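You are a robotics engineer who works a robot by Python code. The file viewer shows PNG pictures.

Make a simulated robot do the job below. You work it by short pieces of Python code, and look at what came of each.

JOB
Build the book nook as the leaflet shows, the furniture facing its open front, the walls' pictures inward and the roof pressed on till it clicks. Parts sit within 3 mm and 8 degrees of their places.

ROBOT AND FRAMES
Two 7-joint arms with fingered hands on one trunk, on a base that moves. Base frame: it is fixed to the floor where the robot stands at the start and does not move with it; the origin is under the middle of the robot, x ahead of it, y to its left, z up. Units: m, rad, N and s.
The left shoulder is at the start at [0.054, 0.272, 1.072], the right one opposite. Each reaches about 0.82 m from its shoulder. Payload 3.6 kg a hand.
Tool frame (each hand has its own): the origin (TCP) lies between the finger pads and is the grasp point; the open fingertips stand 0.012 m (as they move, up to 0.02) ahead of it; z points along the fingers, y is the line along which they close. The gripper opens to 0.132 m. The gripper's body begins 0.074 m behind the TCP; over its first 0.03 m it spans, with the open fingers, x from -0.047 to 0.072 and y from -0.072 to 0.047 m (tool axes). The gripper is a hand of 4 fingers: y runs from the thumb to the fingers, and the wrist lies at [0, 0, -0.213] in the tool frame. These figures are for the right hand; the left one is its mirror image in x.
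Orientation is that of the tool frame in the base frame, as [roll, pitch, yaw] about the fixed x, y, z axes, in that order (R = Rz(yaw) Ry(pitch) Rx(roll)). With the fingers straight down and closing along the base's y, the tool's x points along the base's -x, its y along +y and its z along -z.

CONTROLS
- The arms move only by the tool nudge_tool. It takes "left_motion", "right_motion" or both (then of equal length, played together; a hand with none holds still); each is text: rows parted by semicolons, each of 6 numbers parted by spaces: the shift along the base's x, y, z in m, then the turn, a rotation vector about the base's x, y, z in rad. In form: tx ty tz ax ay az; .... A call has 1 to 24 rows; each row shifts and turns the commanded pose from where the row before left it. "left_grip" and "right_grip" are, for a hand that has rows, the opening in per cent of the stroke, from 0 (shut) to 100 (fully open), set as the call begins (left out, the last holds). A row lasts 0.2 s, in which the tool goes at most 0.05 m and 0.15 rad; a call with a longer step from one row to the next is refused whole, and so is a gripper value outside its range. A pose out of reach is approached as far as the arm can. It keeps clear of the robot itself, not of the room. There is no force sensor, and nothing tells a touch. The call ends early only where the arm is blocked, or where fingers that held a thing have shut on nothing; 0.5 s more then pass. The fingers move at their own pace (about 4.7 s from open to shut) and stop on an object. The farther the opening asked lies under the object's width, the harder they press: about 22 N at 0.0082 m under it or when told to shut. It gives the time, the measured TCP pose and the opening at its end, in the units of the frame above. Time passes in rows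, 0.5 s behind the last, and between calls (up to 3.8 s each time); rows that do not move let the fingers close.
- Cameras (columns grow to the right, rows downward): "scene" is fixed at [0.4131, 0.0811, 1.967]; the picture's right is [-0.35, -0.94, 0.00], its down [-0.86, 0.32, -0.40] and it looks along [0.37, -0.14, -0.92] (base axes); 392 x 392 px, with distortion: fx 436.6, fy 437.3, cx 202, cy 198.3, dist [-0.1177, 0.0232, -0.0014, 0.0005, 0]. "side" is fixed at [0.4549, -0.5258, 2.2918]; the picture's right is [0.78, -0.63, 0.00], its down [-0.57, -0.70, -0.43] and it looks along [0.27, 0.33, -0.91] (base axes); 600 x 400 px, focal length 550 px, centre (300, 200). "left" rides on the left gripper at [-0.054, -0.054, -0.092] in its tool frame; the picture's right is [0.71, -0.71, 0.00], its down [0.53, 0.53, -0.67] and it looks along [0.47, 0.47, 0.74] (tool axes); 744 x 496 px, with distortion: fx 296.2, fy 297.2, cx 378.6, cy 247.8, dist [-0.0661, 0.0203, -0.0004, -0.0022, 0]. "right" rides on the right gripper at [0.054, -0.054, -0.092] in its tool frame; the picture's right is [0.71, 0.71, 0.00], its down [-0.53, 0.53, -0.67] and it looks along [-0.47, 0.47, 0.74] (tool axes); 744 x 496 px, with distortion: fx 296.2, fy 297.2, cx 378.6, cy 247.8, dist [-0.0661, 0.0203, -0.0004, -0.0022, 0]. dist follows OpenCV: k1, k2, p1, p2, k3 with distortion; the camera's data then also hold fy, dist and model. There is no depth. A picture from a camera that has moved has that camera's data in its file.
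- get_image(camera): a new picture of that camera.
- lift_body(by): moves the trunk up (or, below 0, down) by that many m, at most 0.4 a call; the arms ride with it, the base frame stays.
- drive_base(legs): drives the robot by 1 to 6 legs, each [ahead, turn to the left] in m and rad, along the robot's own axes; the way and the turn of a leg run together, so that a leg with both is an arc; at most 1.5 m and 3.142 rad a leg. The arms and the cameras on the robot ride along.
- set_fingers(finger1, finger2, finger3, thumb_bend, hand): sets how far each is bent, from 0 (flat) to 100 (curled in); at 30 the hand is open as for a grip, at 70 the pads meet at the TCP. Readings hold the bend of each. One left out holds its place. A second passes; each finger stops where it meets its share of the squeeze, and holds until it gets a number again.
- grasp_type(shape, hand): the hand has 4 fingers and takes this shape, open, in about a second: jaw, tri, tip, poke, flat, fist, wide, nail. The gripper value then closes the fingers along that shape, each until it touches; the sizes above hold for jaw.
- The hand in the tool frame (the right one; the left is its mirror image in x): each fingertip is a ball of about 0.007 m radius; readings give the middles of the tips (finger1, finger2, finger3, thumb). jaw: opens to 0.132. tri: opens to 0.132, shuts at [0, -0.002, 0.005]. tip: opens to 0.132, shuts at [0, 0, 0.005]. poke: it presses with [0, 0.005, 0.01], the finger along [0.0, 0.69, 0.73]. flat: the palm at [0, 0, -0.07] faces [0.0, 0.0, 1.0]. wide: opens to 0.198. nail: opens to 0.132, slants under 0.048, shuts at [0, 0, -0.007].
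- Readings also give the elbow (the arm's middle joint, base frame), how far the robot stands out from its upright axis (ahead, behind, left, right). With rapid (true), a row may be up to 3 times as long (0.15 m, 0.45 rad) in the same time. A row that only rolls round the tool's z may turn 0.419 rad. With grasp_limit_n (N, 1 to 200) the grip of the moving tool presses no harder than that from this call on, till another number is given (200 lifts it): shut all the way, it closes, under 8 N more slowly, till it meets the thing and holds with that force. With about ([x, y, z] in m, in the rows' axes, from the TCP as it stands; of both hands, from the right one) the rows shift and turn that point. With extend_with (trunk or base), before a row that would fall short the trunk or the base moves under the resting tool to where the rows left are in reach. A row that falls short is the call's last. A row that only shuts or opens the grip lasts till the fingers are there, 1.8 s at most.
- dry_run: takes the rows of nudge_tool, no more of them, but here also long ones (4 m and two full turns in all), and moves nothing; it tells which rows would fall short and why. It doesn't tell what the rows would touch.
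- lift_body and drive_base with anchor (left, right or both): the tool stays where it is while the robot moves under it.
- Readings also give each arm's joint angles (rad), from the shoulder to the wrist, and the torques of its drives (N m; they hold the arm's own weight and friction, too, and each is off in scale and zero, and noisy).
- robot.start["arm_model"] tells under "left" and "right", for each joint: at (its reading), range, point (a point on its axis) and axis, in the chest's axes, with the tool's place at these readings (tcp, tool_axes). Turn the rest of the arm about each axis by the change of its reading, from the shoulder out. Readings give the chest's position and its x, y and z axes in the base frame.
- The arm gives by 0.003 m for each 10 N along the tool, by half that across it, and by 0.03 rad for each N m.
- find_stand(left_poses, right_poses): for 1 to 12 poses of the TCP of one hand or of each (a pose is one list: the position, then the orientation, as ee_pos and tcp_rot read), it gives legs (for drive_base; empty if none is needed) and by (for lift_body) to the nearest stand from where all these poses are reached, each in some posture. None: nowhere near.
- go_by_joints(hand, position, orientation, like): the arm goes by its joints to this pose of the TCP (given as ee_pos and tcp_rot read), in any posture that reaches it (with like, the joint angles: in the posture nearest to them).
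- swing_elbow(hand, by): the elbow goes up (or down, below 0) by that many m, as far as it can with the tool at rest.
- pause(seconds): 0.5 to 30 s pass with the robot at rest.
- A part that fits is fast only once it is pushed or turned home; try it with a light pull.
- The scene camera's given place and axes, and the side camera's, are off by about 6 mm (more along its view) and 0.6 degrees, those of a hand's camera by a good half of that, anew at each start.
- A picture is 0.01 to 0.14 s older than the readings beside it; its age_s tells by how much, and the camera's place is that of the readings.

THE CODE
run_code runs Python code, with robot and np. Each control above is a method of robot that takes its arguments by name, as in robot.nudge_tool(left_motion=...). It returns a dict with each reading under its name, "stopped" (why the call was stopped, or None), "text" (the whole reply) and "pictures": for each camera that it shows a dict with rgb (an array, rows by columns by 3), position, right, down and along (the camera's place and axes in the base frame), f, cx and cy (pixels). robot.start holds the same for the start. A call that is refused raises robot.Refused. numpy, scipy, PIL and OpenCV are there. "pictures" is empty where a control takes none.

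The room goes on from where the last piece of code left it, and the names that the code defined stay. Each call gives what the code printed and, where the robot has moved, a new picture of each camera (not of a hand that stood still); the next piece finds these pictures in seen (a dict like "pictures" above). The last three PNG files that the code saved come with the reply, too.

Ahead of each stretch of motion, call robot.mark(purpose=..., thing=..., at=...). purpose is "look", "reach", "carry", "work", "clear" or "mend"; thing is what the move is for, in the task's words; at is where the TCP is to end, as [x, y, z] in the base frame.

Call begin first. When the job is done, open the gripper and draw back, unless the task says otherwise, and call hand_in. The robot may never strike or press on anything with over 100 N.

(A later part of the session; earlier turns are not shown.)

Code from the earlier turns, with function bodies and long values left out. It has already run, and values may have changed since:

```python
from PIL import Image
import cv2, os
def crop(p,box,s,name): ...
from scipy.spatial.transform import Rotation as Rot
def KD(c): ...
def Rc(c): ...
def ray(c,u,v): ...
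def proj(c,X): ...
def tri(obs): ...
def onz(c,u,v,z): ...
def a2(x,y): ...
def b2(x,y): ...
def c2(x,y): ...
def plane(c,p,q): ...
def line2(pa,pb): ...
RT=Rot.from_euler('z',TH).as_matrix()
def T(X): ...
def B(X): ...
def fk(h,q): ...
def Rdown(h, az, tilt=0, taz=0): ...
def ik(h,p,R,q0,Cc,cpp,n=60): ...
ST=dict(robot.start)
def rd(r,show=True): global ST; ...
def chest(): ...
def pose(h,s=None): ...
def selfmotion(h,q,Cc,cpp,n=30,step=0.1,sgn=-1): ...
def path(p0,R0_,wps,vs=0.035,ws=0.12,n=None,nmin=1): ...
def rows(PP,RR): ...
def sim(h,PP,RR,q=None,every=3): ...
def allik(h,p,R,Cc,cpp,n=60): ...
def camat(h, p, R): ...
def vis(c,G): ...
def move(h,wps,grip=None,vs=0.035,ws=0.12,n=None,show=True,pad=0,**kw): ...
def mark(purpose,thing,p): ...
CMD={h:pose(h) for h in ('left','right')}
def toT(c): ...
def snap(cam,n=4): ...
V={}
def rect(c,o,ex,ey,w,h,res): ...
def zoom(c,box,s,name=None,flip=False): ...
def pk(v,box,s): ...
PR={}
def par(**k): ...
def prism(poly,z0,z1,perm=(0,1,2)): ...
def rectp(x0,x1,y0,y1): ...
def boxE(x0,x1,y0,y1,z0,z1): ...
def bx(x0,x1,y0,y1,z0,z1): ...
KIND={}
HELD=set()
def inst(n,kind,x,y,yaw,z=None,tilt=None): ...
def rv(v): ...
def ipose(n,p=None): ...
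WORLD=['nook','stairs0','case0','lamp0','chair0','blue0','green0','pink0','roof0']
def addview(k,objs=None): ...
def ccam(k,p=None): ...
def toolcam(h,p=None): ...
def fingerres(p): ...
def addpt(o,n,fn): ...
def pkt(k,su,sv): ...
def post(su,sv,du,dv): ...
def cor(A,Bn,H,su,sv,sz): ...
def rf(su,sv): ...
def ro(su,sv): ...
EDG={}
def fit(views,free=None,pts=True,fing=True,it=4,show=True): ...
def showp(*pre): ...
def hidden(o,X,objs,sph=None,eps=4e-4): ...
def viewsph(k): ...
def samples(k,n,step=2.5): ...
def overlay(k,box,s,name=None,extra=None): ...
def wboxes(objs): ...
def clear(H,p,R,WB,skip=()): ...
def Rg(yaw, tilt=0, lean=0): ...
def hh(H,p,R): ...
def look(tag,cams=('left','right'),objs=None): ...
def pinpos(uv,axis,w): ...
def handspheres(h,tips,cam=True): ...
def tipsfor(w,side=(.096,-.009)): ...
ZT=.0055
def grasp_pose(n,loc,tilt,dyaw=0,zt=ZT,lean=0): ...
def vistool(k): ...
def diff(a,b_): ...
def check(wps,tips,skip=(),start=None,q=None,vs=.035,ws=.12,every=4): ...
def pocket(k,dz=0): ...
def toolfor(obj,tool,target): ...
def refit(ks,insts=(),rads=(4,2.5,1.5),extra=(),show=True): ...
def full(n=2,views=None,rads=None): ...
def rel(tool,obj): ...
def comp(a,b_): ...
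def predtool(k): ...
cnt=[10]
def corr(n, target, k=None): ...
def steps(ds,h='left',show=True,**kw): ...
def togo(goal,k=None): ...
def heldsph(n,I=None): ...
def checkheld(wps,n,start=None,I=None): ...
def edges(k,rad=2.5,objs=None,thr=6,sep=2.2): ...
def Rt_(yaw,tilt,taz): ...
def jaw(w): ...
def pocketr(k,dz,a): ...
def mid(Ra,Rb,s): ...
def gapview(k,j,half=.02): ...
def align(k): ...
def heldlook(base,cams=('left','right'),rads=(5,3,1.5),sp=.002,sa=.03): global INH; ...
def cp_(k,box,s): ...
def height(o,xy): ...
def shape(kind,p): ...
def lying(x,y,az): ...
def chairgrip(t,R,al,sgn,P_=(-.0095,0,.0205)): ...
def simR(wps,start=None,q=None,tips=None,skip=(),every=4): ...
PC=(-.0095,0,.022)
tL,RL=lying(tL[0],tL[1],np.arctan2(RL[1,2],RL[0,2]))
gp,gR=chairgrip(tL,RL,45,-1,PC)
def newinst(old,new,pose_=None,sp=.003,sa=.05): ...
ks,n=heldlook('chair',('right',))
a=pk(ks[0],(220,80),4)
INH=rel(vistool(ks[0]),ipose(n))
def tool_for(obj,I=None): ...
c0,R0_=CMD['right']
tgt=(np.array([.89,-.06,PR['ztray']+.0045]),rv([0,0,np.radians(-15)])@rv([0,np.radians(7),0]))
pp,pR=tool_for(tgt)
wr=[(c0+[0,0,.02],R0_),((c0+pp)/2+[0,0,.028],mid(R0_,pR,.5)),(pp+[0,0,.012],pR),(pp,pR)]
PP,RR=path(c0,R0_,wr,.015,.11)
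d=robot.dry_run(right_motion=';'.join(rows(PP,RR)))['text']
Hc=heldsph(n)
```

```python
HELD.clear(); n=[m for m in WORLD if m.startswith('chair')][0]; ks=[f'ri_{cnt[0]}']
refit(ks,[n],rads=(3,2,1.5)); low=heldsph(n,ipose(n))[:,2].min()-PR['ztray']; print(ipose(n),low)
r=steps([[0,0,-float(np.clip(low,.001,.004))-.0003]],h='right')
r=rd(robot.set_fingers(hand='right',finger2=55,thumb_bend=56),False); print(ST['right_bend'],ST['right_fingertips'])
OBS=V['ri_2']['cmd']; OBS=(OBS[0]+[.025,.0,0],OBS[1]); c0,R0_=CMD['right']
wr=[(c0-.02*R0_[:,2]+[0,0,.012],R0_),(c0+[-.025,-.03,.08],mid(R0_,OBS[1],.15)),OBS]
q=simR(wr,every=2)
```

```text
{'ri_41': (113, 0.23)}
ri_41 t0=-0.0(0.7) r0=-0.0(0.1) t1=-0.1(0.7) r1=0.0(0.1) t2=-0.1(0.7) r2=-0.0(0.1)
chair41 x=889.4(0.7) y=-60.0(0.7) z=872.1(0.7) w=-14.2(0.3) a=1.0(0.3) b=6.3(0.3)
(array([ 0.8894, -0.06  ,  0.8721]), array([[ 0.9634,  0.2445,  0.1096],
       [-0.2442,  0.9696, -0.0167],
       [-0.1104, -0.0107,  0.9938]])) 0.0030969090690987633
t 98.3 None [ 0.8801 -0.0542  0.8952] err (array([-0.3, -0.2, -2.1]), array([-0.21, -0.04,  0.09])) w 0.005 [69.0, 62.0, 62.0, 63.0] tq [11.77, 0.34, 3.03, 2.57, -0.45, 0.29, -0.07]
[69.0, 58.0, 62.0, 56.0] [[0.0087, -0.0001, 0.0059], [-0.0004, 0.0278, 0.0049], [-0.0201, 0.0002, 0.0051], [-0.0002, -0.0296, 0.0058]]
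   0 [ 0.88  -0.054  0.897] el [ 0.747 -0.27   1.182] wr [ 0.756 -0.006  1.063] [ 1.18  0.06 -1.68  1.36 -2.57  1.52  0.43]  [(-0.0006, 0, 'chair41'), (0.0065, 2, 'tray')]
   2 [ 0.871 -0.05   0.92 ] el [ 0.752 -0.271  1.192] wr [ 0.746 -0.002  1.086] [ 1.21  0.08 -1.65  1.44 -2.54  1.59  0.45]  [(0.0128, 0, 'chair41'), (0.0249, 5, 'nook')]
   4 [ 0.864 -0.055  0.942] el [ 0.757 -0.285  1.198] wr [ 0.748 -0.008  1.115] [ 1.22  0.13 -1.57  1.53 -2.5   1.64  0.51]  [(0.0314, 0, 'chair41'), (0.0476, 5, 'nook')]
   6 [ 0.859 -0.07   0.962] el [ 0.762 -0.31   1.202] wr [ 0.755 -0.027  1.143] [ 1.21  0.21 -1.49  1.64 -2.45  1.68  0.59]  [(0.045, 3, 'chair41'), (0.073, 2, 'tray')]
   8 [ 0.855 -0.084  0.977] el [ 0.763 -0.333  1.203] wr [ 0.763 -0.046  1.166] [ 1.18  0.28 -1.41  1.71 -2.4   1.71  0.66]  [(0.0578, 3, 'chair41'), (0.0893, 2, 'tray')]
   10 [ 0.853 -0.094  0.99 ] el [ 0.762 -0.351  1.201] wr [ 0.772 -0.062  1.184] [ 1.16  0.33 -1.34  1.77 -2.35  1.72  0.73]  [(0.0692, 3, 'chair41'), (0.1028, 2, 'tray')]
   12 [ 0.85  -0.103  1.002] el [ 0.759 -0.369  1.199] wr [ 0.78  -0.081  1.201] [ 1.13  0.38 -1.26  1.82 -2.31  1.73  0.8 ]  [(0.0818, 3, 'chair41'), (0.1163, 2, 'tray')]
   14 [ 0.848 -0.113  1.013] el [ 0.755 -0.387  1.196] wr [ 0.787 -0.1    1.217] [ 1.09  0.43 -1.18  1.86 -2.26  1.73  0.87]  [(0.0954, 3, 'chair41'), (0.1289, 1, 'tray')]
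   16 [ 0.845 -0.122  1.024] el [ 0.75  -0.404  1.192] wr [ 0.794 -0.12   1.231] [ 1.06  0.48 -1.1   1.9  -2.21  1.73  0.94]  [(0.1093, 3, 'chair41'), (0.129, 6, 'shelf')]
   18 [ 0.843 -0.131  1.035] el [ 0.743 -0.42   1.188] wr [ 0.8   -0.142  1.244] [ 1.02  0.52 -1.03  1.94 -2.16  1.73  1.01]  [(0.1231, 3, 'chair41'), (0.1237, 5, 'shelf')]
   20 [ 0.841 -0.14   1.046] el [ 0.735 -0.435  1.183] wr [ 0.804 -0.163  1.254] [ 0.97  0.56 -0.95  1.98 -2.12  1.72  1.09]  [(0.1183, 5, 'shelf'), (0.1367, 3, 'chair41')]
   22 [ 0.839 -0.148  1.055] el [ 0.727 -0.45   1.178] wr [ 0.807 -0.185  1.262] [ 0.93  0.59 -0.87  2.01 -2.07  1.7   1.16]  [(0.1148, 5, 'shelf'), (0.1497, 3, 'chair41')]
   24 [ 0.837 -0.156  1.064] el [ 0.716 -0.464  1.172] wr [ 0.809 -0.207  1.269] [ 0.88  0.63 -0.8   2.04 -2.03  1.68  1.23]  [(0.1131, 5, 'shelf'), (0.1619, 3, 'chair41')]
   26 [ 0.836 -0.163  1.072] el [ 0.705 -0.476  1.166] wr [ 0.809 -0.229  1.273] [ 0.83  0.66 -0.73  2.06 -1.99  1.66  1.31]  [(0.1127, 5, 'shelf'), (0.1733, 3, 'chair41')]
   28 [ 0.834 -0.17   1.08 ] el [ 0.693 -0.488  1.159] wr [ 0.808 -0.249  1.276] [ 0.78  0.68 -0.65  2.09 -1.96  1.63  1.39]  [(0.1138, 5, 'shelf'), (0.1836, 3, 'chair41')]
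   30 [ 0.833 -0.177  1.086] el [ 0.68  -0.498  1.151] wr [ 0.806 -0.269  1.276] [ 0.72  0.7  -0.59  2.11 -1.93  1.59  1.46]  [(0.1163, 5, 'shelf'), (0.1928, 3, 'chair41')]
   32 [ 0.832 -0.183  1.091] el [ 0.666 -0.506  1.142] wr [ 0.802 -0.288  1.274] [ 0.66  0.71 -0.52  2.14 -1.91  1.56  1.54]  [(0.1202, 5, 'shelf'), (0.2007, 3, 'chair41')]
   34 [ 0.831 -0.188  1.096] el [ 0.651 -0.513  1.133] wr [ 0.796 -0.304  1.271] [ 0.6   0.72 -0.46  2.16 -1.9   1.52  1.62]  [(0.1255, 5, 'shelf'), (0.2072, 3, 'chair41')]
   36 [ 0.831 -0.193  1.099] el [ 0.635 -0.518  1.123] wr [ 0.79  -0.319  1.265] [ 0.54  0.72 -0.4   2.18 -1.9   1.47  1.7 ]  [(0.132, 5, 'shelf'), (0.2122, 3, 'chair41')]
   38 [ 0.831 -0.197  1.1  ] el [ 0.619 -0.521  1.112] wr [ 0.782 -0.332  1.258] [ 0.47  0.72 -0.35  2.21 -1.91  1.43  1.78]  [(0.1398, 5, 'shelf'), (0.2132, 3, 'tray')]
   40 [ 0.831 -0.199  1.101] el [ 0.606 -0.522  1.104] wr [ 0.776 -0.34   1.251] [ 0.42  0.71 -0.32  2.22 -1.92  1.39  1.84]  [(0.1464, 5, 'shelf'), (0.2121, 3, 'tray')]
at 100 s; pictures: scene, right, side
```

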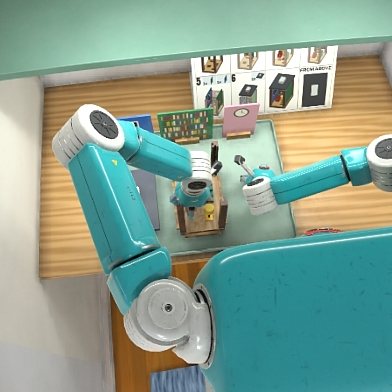

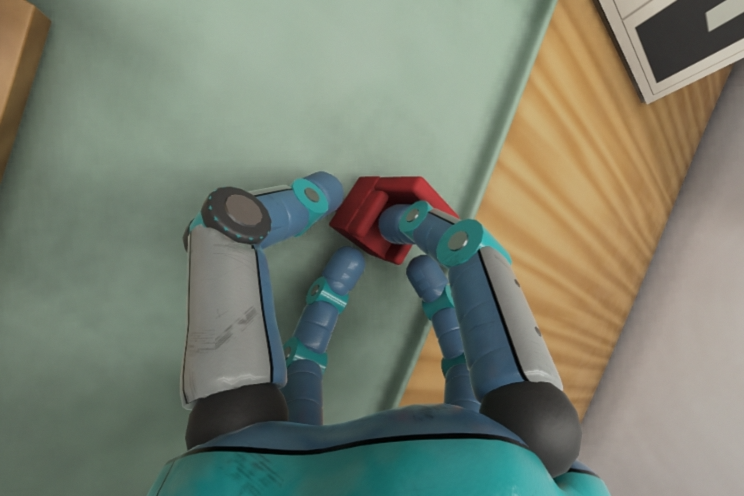

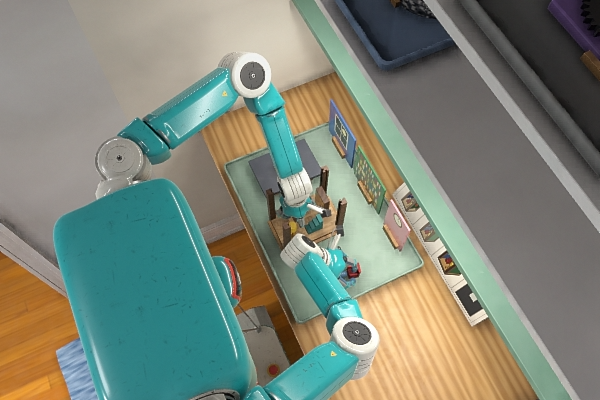

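```python
mark('clear','armchair',OBS[0])
r=move('right',[(c0-.022*R0_[:,2]+.001*R0_[:,1]+[0,0,.004],R0_),(c0+[-.025,-.012,.065],mid(R0_,OBS[1],.1))],vs=.02)
q,e,E=ik('right',*OBS,[0.35,0.25,-0.03,2.22,-2.1,1.85,1.65],*chest()); print(q,e,E)
qa=np.array(ST['right_joint angles']);qb=q; Cc,cpp=chest(); WB=wboxes(WORLD); H=handspheres('right',ST['right_fingertips'])
for s in np.linspace(0,1,9):
    p,R,ps,ax=fk('right',qa+s*(qb-qa)); print((Cc@p+cpp).round(3),'el',(Cc@ps[3]+cpp).round(3),'wr',(Cc@ps[5]+cpp).round(3),clear(H,Cc@p+cpp,Cc@R,WB)[:1])
```

```text
t 101.1 stopped None
  left [0.8203 0.1538 0.9084] y [0.096 0.991 0.088] z [ 0.059  0.083 -0.995] w 0.0308 [61.0, 60.0, 60.0, 61.0] el [0.775 0.319 1.343] q [1.576, 0.693, -2.161, 1.881, -1.841, 0.796, -0.07]
  right [ 0.8552 -0.066   0.9619] y [-0.431 -0.902 -0.03 ] z [ 0.481 -0.202 -0.853] w 0.016 [69.0, 55.0, 62.0, 56.0] el [ 0.77  -0.305  1.217] q [1.262, 0.199, -1.538, 1.635, -2.386, 1.656, 0.637]
  err mm [-0.2 -0.1 -0.4] deg [-0.18  0.21  0.25]
[ 0.3447  0.263  -0.0342  2.2153 -2.1365  1.8279  1.6253] 6.141089414249377e-07 [ 0.5933 -0.4089  1.0373]
[ 0.854 -0.066  0.965] el [ 0.766 -0.303  1.218] wr [ 0.752 -0.023  1.146] [(0.0503, 3, 'chair41')]
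[ 0.823 -0.041  0.977] el [ 0.756 -0.315  1.19 ] wr [ 0.749 -0.026  1.176] [(0.0621, 4, 'nook')]
[ 0.804 -0.025  0.999] el [ 0.742 -0.328  1.163] wr [ 0.755 -0.042  1.206] [(0.0516, 2, 'nook')]
[ 0.797 -0.023  1.025] el [ 0.725 -0.341  1.137] wr [ 0.767 -0.07   1.231] [(0.0539, 2, 'nook')]
[ 0.801 -0.033  1.051] el [ 0.706 -0.355  1.113] wr [ 0.781 -0.111  1.249] [(0.0798, 2, 'nook')]
[ 0.81  -0.058  1.073] el [ 0.682 -0.369  1.09 ] wr [ 0.793 -0.161  1.259] [(0.1135, 2, 'nook')]
[ 0.821 -0.095  1.089] el [ 0.656 -0.382  1.07 ] wr [ 0.798 -0.218  1.261] [(0.1242, 5, 'shelf')]
[ 0.829 -0.143  1.098] el [ 0.626 -0.396  1.052] wr [ 0.793 -0.279  1.258] [(0.1293, 5, 'shelf')]
[ 0.831 -0.199  1.101] el [ 0.593 -0.409  1.037] wr [ 0.776 -0.34   1.251] [(0.1465, 5, 'shelf')]
at 101 s; pictures: scene, right, side
```

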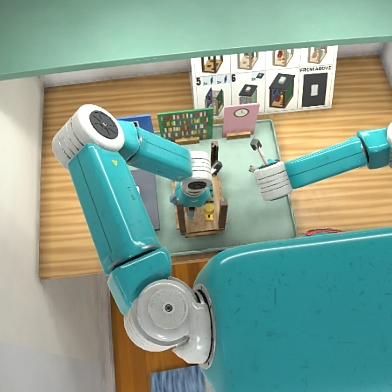

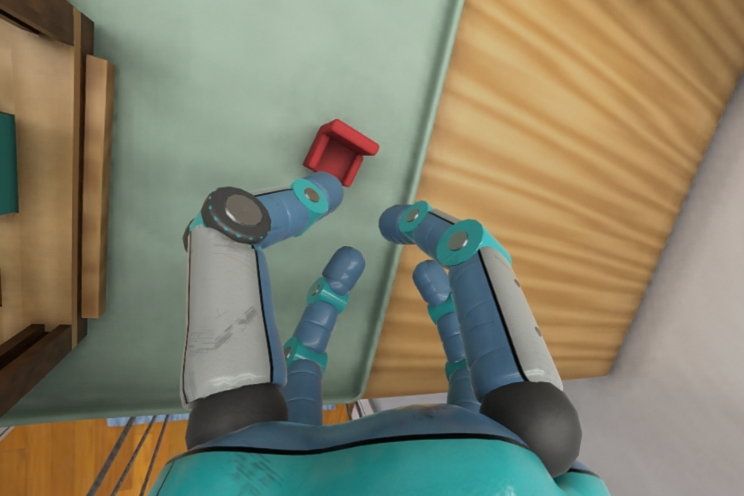

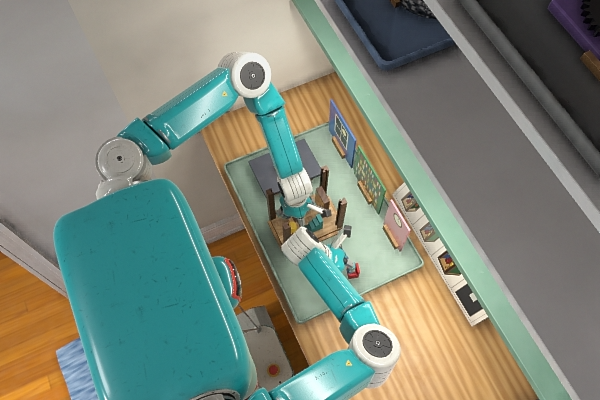

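```python
kA=look('m2',('right',))
def rpy(R): return [float(x) for x in Rot.from_matrix(RT@R).as_euler('xyz')]
r=rd(robot.go_by_joints(hand='right',position=[float(x) for x in B(OBS[0])],orientation=rpy(OBS[1]),like=[float(x) for x in qb]))
r=rd(robot.grasp_type(shape='jaw',hand='right'),False)
CMD['right']=OBS
p,R=pose('right');HR=handspheres('right',jaw(.132)[2::-1]+jaw(.132)[3:]);HR[:,:3]=HR[:,:3]@R.T+p
inst('chairU','chair',.889,-.06,-14); WORLD[WORLD.index(n)]='chairU'; V[kA[0]]['objs']=list(WORLD)
ks=look('m3',('right',)); HELD.add('chairU'); align(ks[0]); align(kA[0]); HELD.clear()
refit(kA+ks,['chairU'],rads=(5,3,1.5))
Image.fromarray(np.hstack([overlay(kA[0],(290,100,400,200),6),overlay(ks[0],(310,0,420,100),6)])).save('a.png')
```

```text
t 103.0 stopped stopped (right hand): the arm was blocked; the commanded pose is now the measured one
  left [0.822  0.1541 0.9081] y [0.096 0.992 0.086] z [ 0.059  0.081 -0.995] w 0.0308 [61.0, 60.0, 60.0, 61.0] el [0.773 0.317 1.345] q [1.574, 0.691, -2.161, 1.876, -1.841, 0.794, -0.072]
  right [ 0.8311 -0.1203  1.032 ] y [-0.973  0.231 -0.015] z [ 0.125  0.471 -0.873] w 0.016 [69.0, 55.0, 62.0, 56.0] el [ 0.69  -0.48   1.149] q [0.773, 0.658, -0.85, 2.033, -2.044, 1.349, 1.485]
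{'ri_m2': (186, 0.18), 'ri_m3': (407, 0.23)}
ri_m2 t0=-1.3(0.3) r0=0.1(0.1) t1=1.5(0.2) r1=0.0(0.1) t2=-0.8(0.2) r2=-0.0(0.0)
ri_m3 t0=1.2(0.3) r0=0.1(0.0) t1=0.4(0.2) r1=0.1(0.0) t2=-1.1(0.3) r2=0.0(0.0)
chairU x=889.7(0.1) y=-57.1(0.1) w=-14.5(0.3)
at 104 s; pictures: scene, right, side, a.png
```

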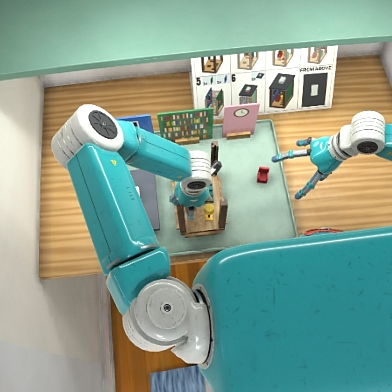

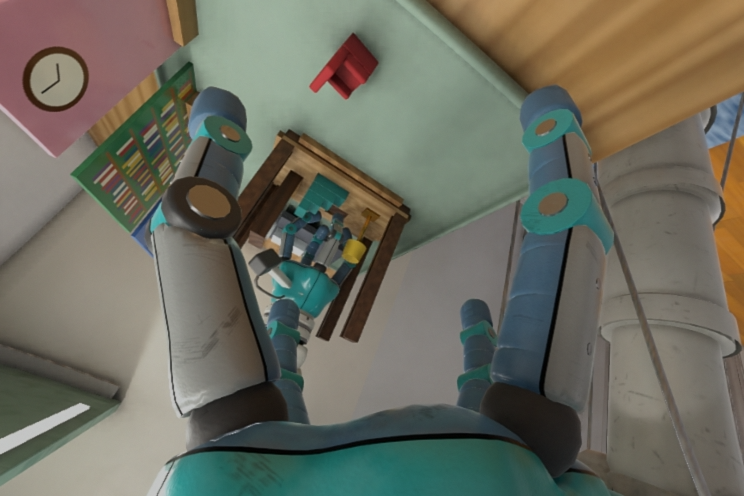

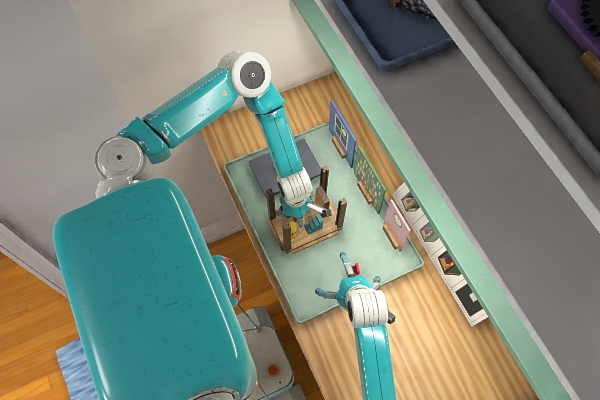

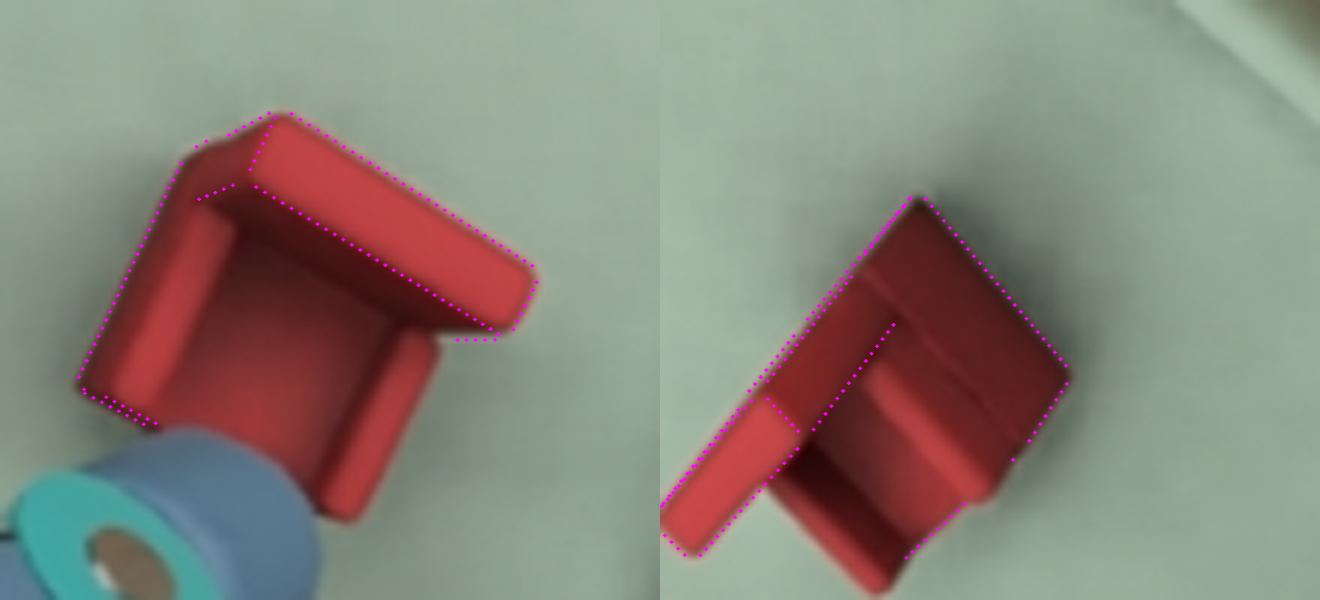

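```python
CMD['right']=pose('right')
print(ST['right_joint torques'],ST['stands out'],chest(),T(ST['right_elbow']),pose('left')[0],CMD['left'][0])
sm=selfmotion('right',ST['right_joint angles'],*chest(),16)
for q_,E in sm[::2]: print(E.round(3),q_.round(2))
for j in (7,9,11): print(j); simR([OBS],q=sm[j][0],every=4)
```

```text
[9.44, 5.5, 4.13, 3.88, -0.1, -0.22, -0.1] [0.475, 0.258, 0.446, 0.495] (array([[ 1.    ,  0.0003,  0.0031],
       [-0.0003,  1.    ,  0.0014],
       [-0.0031, -0.0014,  1.    ]]), array([ 0.4371, -0.052 ,  1.3109])) [ 0.6901 -0.4804  1.1492] [0.8221 0.1541 0.9083] [0.8239 0.1529 0.9082]
[ 0.687 -0.471  1.138] [ 0.73  0.62 -0.8   2.03 -2.07  1.4   1.46]
[ 0.674 -0.454  1.113] [ 0.66  0.54 -0.7   2.03 -2.12  1.5   1.4 ]
[ 0.66  -0.434  1.091] [ 0.59  0.45 -0.6   2.02 -2.19  1.61  1.33]
[ 0.647 -0.411  1.071] [ 0.54  0.35 -0.52  2.02 -2.26  1.7   1.25]
[ 0.634 -0.386  1.056] [ 0.49  0.25 -0.44  2.02 -2.34  1.79  1.17]
[ 0.621 -0.358  1.044] [ 0.45  0.15 -0.36  2.01 -2.43  1.87  1.08]
[ 0.61  -0.33   1.037] [ 0.41  0.05 -0.29  2.01 -2.52  1.94  0.99]
[ 0.599 -0.302  1.033] [ 0.39 -0.05 -0.22  2.01 -2.62  2.    0.88]
7
   0 [ 0.831 -0.12   1.032] el [ 0.64  -0.4    1.062] wr [ 0.804 -0.221  1.218] [ 0.51  0.3  -0.48  2.01 -2.3   1.75  1.21]  [(0.1187, 0, 'tray'), (0.1232, 3, 'chairU')]
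   4 [ 0.831 -0.148  1.056] el [ 0.621 -0.41   1.052] wr [ 0.798 -0.266  1.231] [ 0.44  0.31 -0.32  2.09 -2.23  1.77  1.35]  [(0.1274, 5, 'shelf'), (0.1379, 0, 'tray')]
   8 [ 0.831 -0.179  1.084] el [ 0.603 -0.415  1.044] wr [ 0.786 -0.313  1.243] [ 0.38  0.3  -0.15  2.17 -2.16  1.79  1.52]  [(0.1374, 5, 'shelf'), (0.1622, 0, 'tray')]
   11 [ 0.831 -0.199  1.101] el [ 0.594 -0.415  1.039] wr [ 0.776 -0.34   1.251] [ 0.35  0.29 -0.05  2.22 -2.12  1.81  1.64]  [(0.1464, 5, 'shelf'), (0.1789, 0, 'tray')]
9
   0 [ 0.831 -0.12   1.032] el [ 0.627 -0.374  1.048] wr [ 0.804 -0.221  1.218] [ 0.47  0.2  -0.4   2.   -2.38  1.83  1.13]  [(0.1187, 0, 'tray'), (0.1232, 3, 'chairU')]
   4 [ 0.831 -0.148  1.056] el [ 0.611 -0.378  1.04 ] wr [ 0.798 -0.266  1.231] [ 0.41  0.19 -0.24  2.09 -2.32  1.87  1.27]  [(0.1274, 5, 'shelf'), (0.1379, 0, 'tray')]
   8 [ 0.831 -0.179  1.084] el [ 0.598 -0.377  1.033] wr [ 0.786 -0.313  1.243] [ 0.36  0.16 -0.07  2.17 -2.25  1.91  1.43]  [(0.1374, 5, 'shelf'), (0.1622, 0, 'tray')]
   11 [ 0.831 -0.199  1.101] el [ 0.592 -0.374  1.03 ] wr [ 0.776 -0.34   1.251] [ 0.34  0.14  0.04  2.22 -2.21  1.93  1.55]  [(0.1464, 5, 'shelf'), (0.1789, 0, 'tray')]
11
   0 [ 0.831 -0.12   1.032] el [ 0.615 -0.346  1.039] wr [ 0.804 -0.221  1.218] [ 0.43  0.1  -0.33  2.   -2.48  1.91  1.03]  [(0.1187, 0, 'tray'), (0.1232, 3, 'chairU')]
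   4 [ 0.831 -0.148  1.056] el [ 0.602 -0.345  1.032] wr [ 0.798 -0.266  1.231] [ 0.39  0.07 -0.17  2.09 -2.42  1.96  1.17]  [(0.1274, 5, 'shelf'), (0.1379, 0, 'tray')]
   8 [ 0.831 -0.179  1.084] el [ 0.594 -0.341  1.028] wr [ 0.786 -0.313  1.243] [ 0.36  0.04  0.01  2.17 -2.35  2.01  1.34]  [(0.1374, 5, 'shelf'), (0.1622, 0, 'tray')]
   11 [ 0.831 -0.199  1.101] el [ 0.592 -0.348  1.028] wr [ 0.776 -0.34   1.251] [ 0.35  0.06  0.09  2.22 -2.28  2.01  1.48]  [(0.1464, 5, 'shelf'), (0.1789, 0, 'tray')]
at 104 s; pictures: none, as the robot has not moved
```

```python
mark('mend','right elbow off the wall',OBS[0])
r=rd(robot.swing_elbow(hand='right',by=-0.095)); CMD['right']=pose('right'); print(ST['right_joint torques'],chest()[1])
q=simR([OBS],every=20); E=chest()[0]@fk('right',q)[2][3]+chest()[1]
if E[1]>-.425 and not r['stopped']:
    mark('clear','armchair',OBS[0])
    r=move('right',[OBS],vs=.025); print(ST['right_joint torques'],chest()[1])
p,R=pose('right');HR=handspheres('right',ST['right_fingertips']);HR[:,:3]=HR[:,:3]@R.T+p
tc,Rch=ipose('chairU'); t2,R2=pocket(2,-.005); WB=wboxes(WORLD); Hj=handspheres('left',jaw(.036))
for yaw,tl,taz in ((0,0,0),(0,3,180),(0,4,150),(-4,3,180),(0,3,200)):
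    R=R2@Rt_(yaw,tl,taz); print(yaw,tl,taz,[clear(Hj[Hj[:,4]==j],t2+[0,0,.017]-ZT*R[:,2],R,WB,('chairU',))[0] for j in (0,1,2,3,4,6)])
```

```text
t 105.1 stopped None
  left [0.8224 0.1527 0.9092] y [0.095 0.991 0.089] z [ 0.058  0.084 -0.995] w 0.0308 [61.0, 60.0, 60.0, 61.0] el [0.771 0.318 1.344] q [1.573, 0.689, -2.161, 1.874, -1.843, 0.794, -0.07]
  right [ 0.8308 -0.1199  1.0316] y [-0.974  0.227 -0.015] z [ 0.123  0.471 -0.874] w 0.1313 [29.0, 30.0, 30.0, 31.0] el [ 0.631 -0.391  1.055] q [0.487, 0.255, -0.44, 2.012, -2.335, 1.787, 1.171]
[9.88, 0.97, 1.46, 4.83, -0.05, -0.21, -0.15] [ 0.436  -0.0555  1.3119]
   0 [ 0.831 -0.12   1.032] el [ 0.634 -0.388  1.055] wr [ 0.805 -0.22   1.218] [ 0.49  0.25 -0.44  2.   -2.34  1.79  1.17]  [(0.1166, 0, 'tray'), (0.1238, 5, 'shelf')]
   11 [ 0.831 -0.199  1.101] el [ 0.593 -0.396  1.034] wr [ 0.776 -0.34   1.251] [ 0.34  0.22 -0.01  2.22 -2.16  1.87  1.6 ]  [(0.1464, 5, 'shelf'), (0.177, 0, 'tray')]
t 106.9 stopped None
  left [0.8224 0.1522 0.9089] y [0.097 0.991 0.089] z [ 0.059  0.084 -0.995] w 0.0308 [61.0, 60.0, 60.0, 61.0] el [0.774 0.319 1.344] q [1.576, 0.691, -2.161, 1.878, -1.841, 0.796, -0.07]
  right [ 0.831  -0.202   1.1003] y [-0.692  0.634  0.345] z [ 0.254  0.661 -0.706] w 0.1313 [29.0, 30.0, 30.0, 31.0] el [ 0.596 -0.455  1.057] q [0.356, 0.422, -0.12, 2.22, -2.044, 1.688, 1.712]
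  err mm [ 0.5 -3.1 -0.4] deg [-0.02  0.1   0.06]
[8.96, 2.5, 1.41, 4.56, -0.02, -0.31, -0.07] [ 0.436  -0.0555  1.3097]
0 0 0 [(0.0022, 0, 'caseF'), (0.005, 1, 'nook'), (0.005, 2, 'nook'), (0.005, 3, 'nook'), (0.0135, 4, 'nook'), (0.008, 6, 'nook')]
0 3 180 [(0.0044, 0, 'caseF'), (0.005, 1, 'nook'), (0.0037, 2, 'nook'), (0.005, 3, 'nook'), (0.0082, 4, 'nook'), (0.0134, 6, 'nook')]
0 4 150 [(0.0048, 0, 'caseF'), (0.0041, 1, 'nook'), (0.0035, 2, 'nook'), (0.0059, 3, 'nook'), (0.0061, 4, 'nook'), (0.0154, 6, 'nook')]
-4 3 180 [(0.0046, 0, 'caseF'), (0.0051, 1, 'nook'), (0.0037, 2, 'nook'), (0.0049, 3, 'nook'), (0.0082, 4, 'nook'), (0.0169, 6, 'nook')]
0 3 200 [(0.0043, 0, 'caseF'), (0.0054, 1, 'nook'), (0.0038, 2, 'nook'), (0.0046, 3, 'nook'), (0.0094, 4, 'nook'), (0.0126, 6, 'nook')]
at 107 s; pictures: scene, right, side
```

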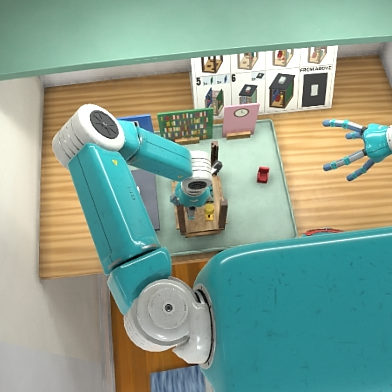

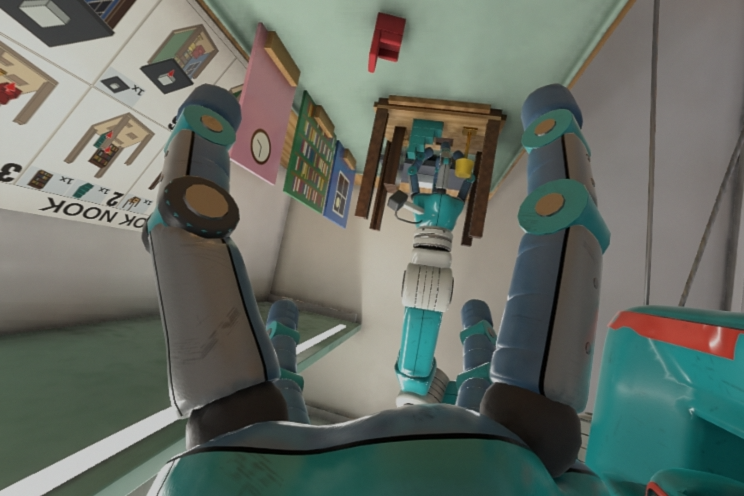

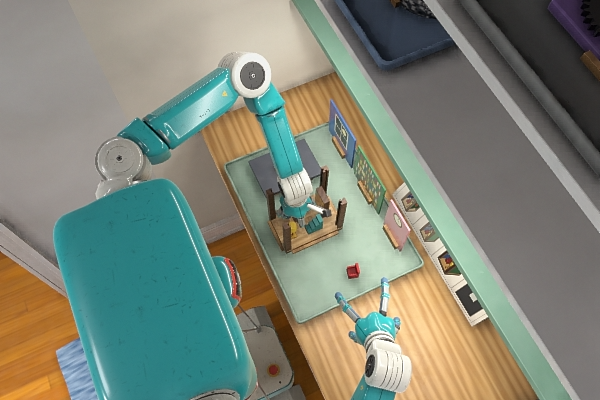

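```python
import inspect
print(pose('left'), pose('right'))
print(WORLD)
```

```text
(array([0.8224, 0.1522, 0.9089]), array([[-0.9936,  0.0966,  0.0586],
       [ 0.1013,  0.9913,  0.084 ],
       [-0.05  ,  0.0894, -0.9947]])) (array([ 0.831 , -0.202 ,  1.1003]), array([[-0.6757, -0.6921,  0.2539],
       [-0.401 ,  0.634 ,  0.6613],
       [-0.6186,  0.345 , -0.7059]]))
['nook', 'stairs13', 'caseF', 'lampF', 'chairU', 'blue0', 'green0', 'pink0', 'roof0', 'stands']
at 107 s; pictures: none, as the robot has not moved
```

```python
for cam,nm in (('right','a.png'),('side','b.png'),('left','c.png')):
    c=snap(cam); Image.fromarray(cv2.resize(c['rgb'],None,fx=2,fy=2,interpolation=cv2.INTER_CUBIC)).save(nm)
```

```text
at 107 s; pictures: a.png, b.png, c.png
```

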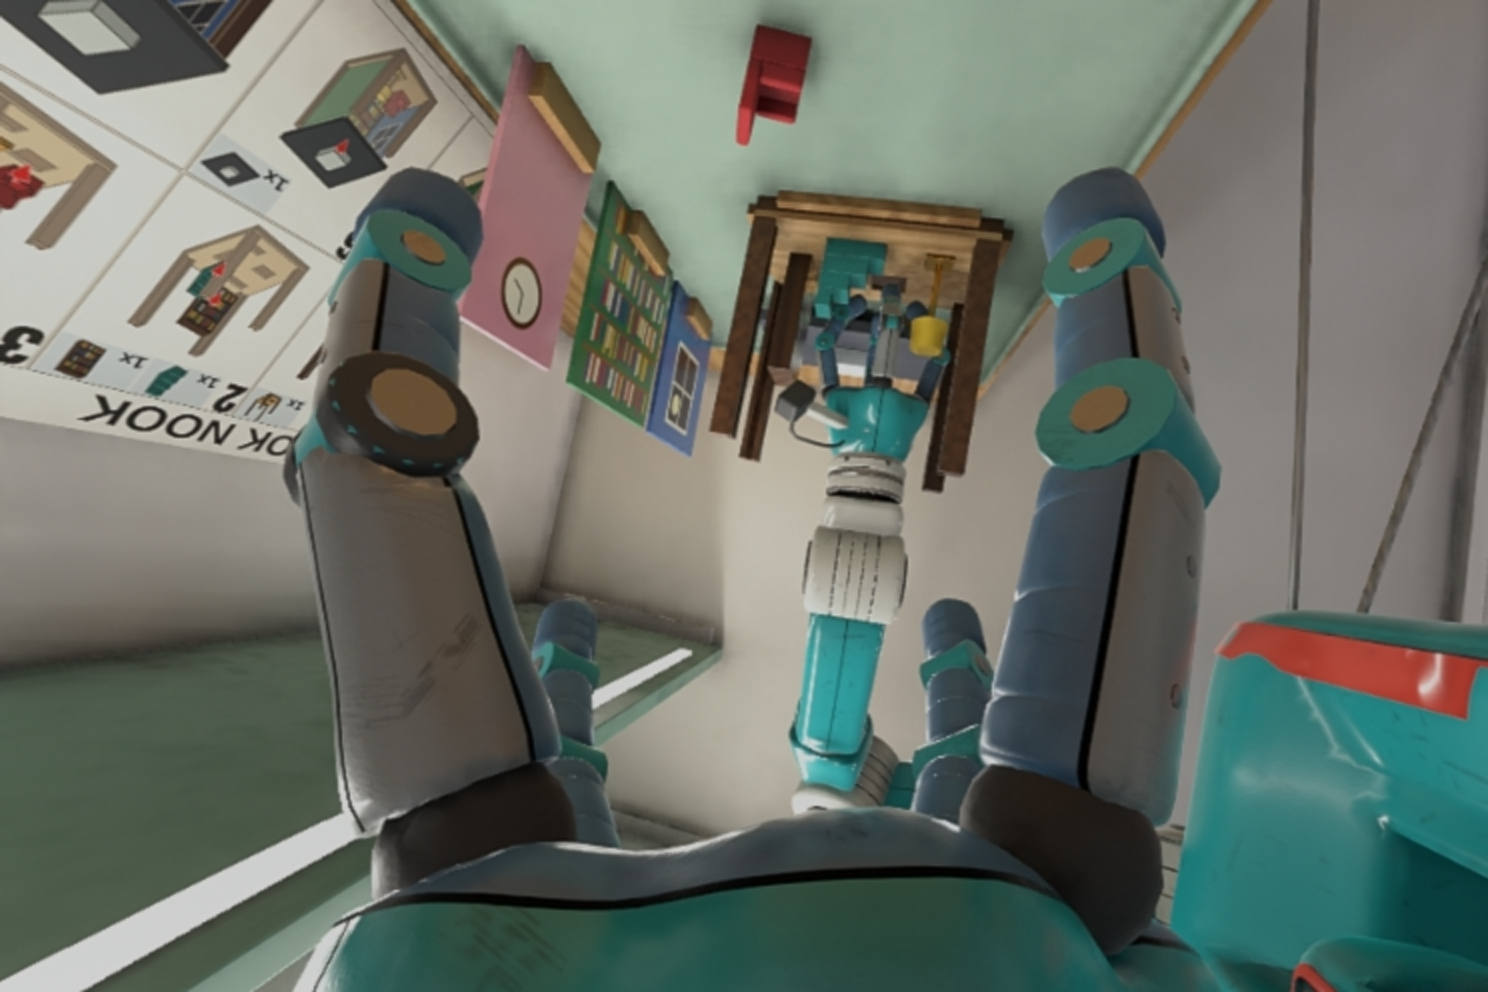

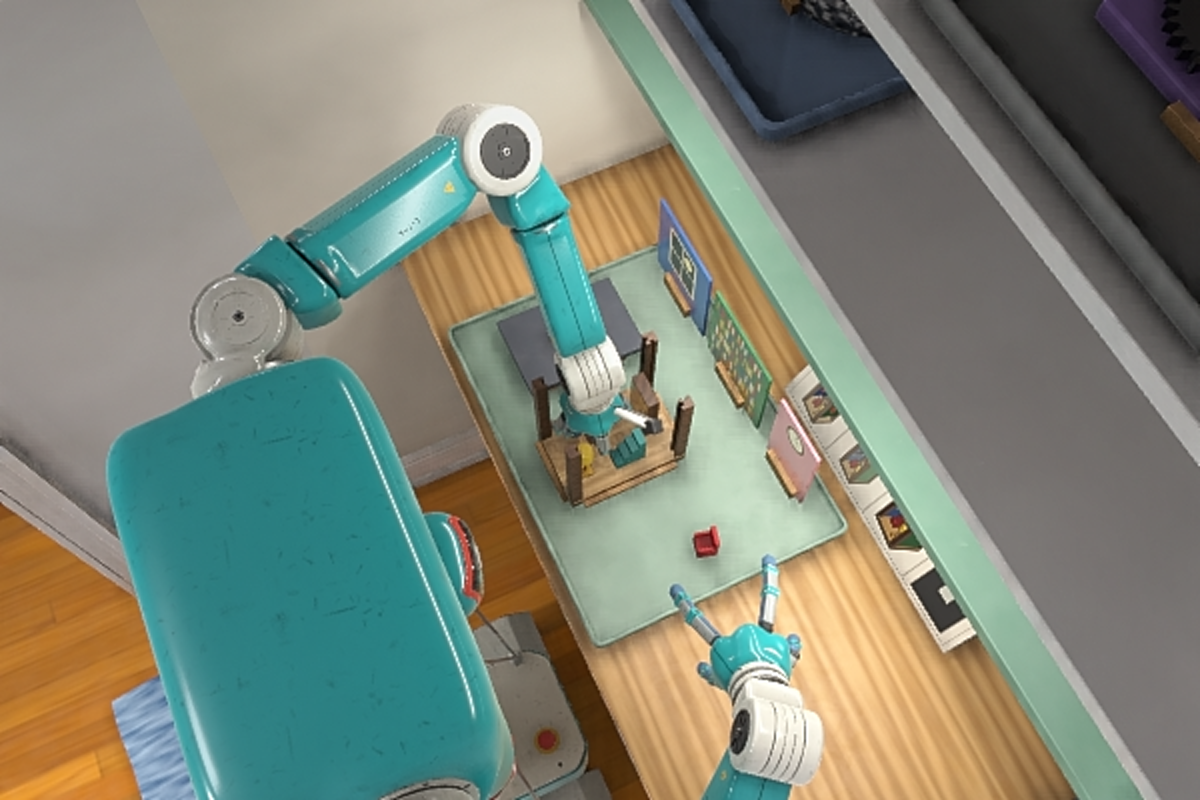

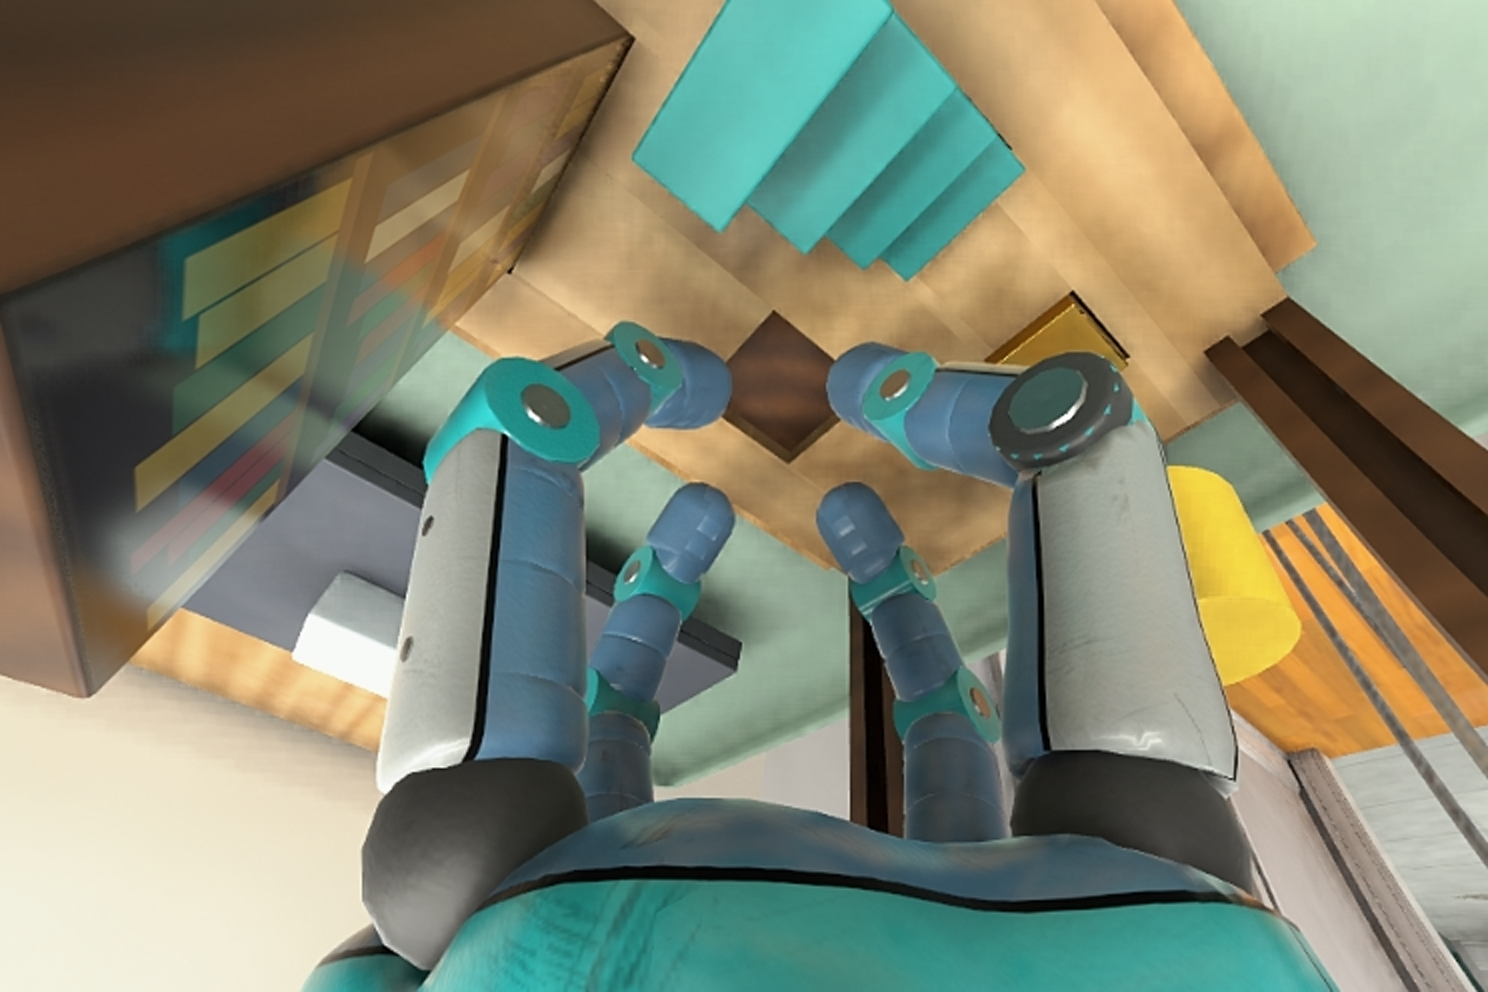

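```python
tc,Rch=ipose('chairU'); Rch=rv([0,0,PR['chairU_w']])
gR=Rch@Rt_(-1,3,180); gp=tc+[0,0,.017]-ZT*gR[:,2]; print(tc,gp,{k:round(PR[k],4) for k in 'cD cW cH cb ch cs ci'.split()})
p0,R0=CMD['left']; print(diff(CMD['left'],pose('left')))
W1=[(p0+[0,0,.05],R0),(p0+[0.001,-.005,.105],mid(R0,gR,.2)),((.83,.10,1.04),mid(R0,gR,.45)),((.848,.02,1.025),mid(R0,gR,.75)),(gp+[-.004,.008,.085],gR),(gp+[0,0,.045],gR)]
q=check(W1,jaw(.031))
q=check(W1[2:],jaw(.044),start=W1[1])
check([(gp,gR)],jaw(.044),start=W1[-1],q=q)
INH=rel((gp,gR),(tc,Rch)); gl=tool_for(pocket(2,-.005)); print(gl)
for w in (.024,.031,.036,.04): print(w,clear(handspheres('left',jaw(w)),*gl,wboxes(WORLD),('chairU',))[:4])
```

```text
[ 0.8897 -0.0571  0.8674] [ 0.8894 -0.057   0.8899] {'cD': 0.0277, 'cW': 0.0277, 'cH': np.float64(0.0447), 'cb': np.float64(0.0072), 'ch': 0.028, 'cs': 0.018, 'ci': np.float64(0.0004)}
(array([ 1.5,  0.7, -0.7]), array([ 0.07, -0.15,  0.11]))
  clear [(0.005, 0, 0.0, 'caseF'), (0.008, 2, 0.17, 'nook'), (0.0105, 3, 0.0, 'lampF'), (0.0114, 3, 0.0, 'stairs13'), (0.0135, 1, 1.0, 'chairU')]
  elbow max [0.786 0.339 1.432] min [0.751 0.167 1.308] end [0.783 0.167 1.308] q [ 1.59  0.2  -1.92  1.25 -1.41  0.93 -0.53] qmax [ 1.84  0.84 -1.89  2.04 -1.39  0.96 -0.08] qmin [ 1.57  0.2  -2.16  1.25 -1.84  0.79 -0.53] ikerr 0.0002
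  clear [(0.0101, 2, 0.0, 'nook'), (0.017, 1, 1.0, 'chairU'), (0.0367, 0, 0.0, 'caseF'), (0.05, -1, 1.0, 'righthand'), (0.0528, 3, 0.0, 'lampF')]
  elbow max [0.786 0.337 1.434] min [0.752 0.166 1.309] end [0.783 0.166 1.309] q [ 1.59  0.2  -1.92  1.25 -1.4   0.93 -0.53] qmax [ 1.85  0.84 -1.9   2.04 -1.38  0.96 -0.22] qmin [ 1.59  0.2  -2.11  1.25 -1.62  0.87 -0.53] ikerr 0.0001
  clear [(0.0081, 2, 1.0, 'chairU'), (0.0085, 2, 1.0, 'tray'), (0.05, -1, 0.0, 'righthand'), (0.0679, 1, 0.0, 'nook'), (0.0875, 0, 0.0, 'pink0')]
  elbow max [0.783 0.166 1.309] min [0.776 0.156 1.273] end [0.776 0.156 1.273] q [ 1.5   0.13 -1.96  1.13 -1.43  0.89 -0.56] qmax [ 1.59  0.2  -1.92  1.25 -1.4   0.93 -0.53] qmin [ 1.5   0.13 -1.96  1.13 -1.43  0.89 -0.56] ikerr 0.0001
(array([0.8223, 0.1519, 0.9005]), array([[-0.9986,  0.0101,  0.0523],
       [ 0.0101,  0.9999,  0.0004],
       [-0.0523,  0.0009, -0.9986]]))
0.024 [(0.004, 2, 'nook'), (0.0082, 0, 'caseF'), (0.0102, 3, 'stairs13'), (0.0131, 3, 'lampF')]
0.031 [(0.0038, 2, 'nook'), (0.006, 0, 'caseF'), (0.0077, 3, 'stairs13'), (0.013, 3, 'lampF')]
0.036 [(0.0037, 2, 'nook'), (0.0045, 0, 'caseF'), (0.006, 3, 'stairs13'), (0.013, 3, 'lampF')]
0.04 [(0.0032, 0, 'caseF'), (0.0036, 2, 'nook'), (0.0045, 3, 'stairs13'), (0.013, 3, 'lampF')]
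at 107 s; pictures: none, as the robot has not moved
```

```python
mark('mend','armchair',gp)
W1[-1]=(gp+[0,0,.05],gR)
r=move('left',W1,vs=.035)
ks=look('cg1'); align(ks[0]); refit(ks,['chairU'],(5,3,1.5))
overlay(ks[0],(270,100,500,300),5,'a.png');
```

```text
t 109.7 stopped None
  left [ 0.8862 -0.0578  0.9405] y [ 0.269  0.963 -0.006] z [ 0.046 -0.019 -0.999] w 0.0308 [61.0, 60.0, 60.0, 61.0] el [0.781 0.168 1.315] q [1.595, 0.215, -1.902, 1.272, -1.414, 0.941, -0.515]
  right [ 0.831  -0.2019  1.1003] y [-0.692  0.635  0.344] z [ 0.254  0.66  -0.707] w 0.1313 [29.0, 30.0, 30.0, 31.0] el [ 0.596 -0.455  1.057] q [0.356, 0.422, -0.12, 2.218, -2.044, 1.688, 1.709]
  err mm [-3.1 -0.8  0.6] deg [-0.31  0.28 -0.09]
{'le_cg1': (230, 0.26), 'ri_cg1': (284, 0.2)}
le_cg1 t0=-0.7(0.2) r0=-0.1(0.1) t1=-0.6(0.2) r1=0.0(0.0) t2=0.3(0.2) r2=-0.0(0.0)
ri_cg1 t0=0.8(0.4) r0=-0.0(0.0) t1=0.0(0.2) r1=-0.0(0.1) t2=-0.4(0.4) r2=0.0(0.0)
chairU x=889.6(0.1) y=-56.8(0.1) w=-13.6(0.3)
vis-cmd (array([-3.2, -1.4,  0.4]), array([-0.37,  0.33, -0.13])) vis-read (array([-0.1, -0.7, -0.3]), array([-0.07,  0.04, -0.05]))
at 110 s; pictures: scene, left, side, a.png
```

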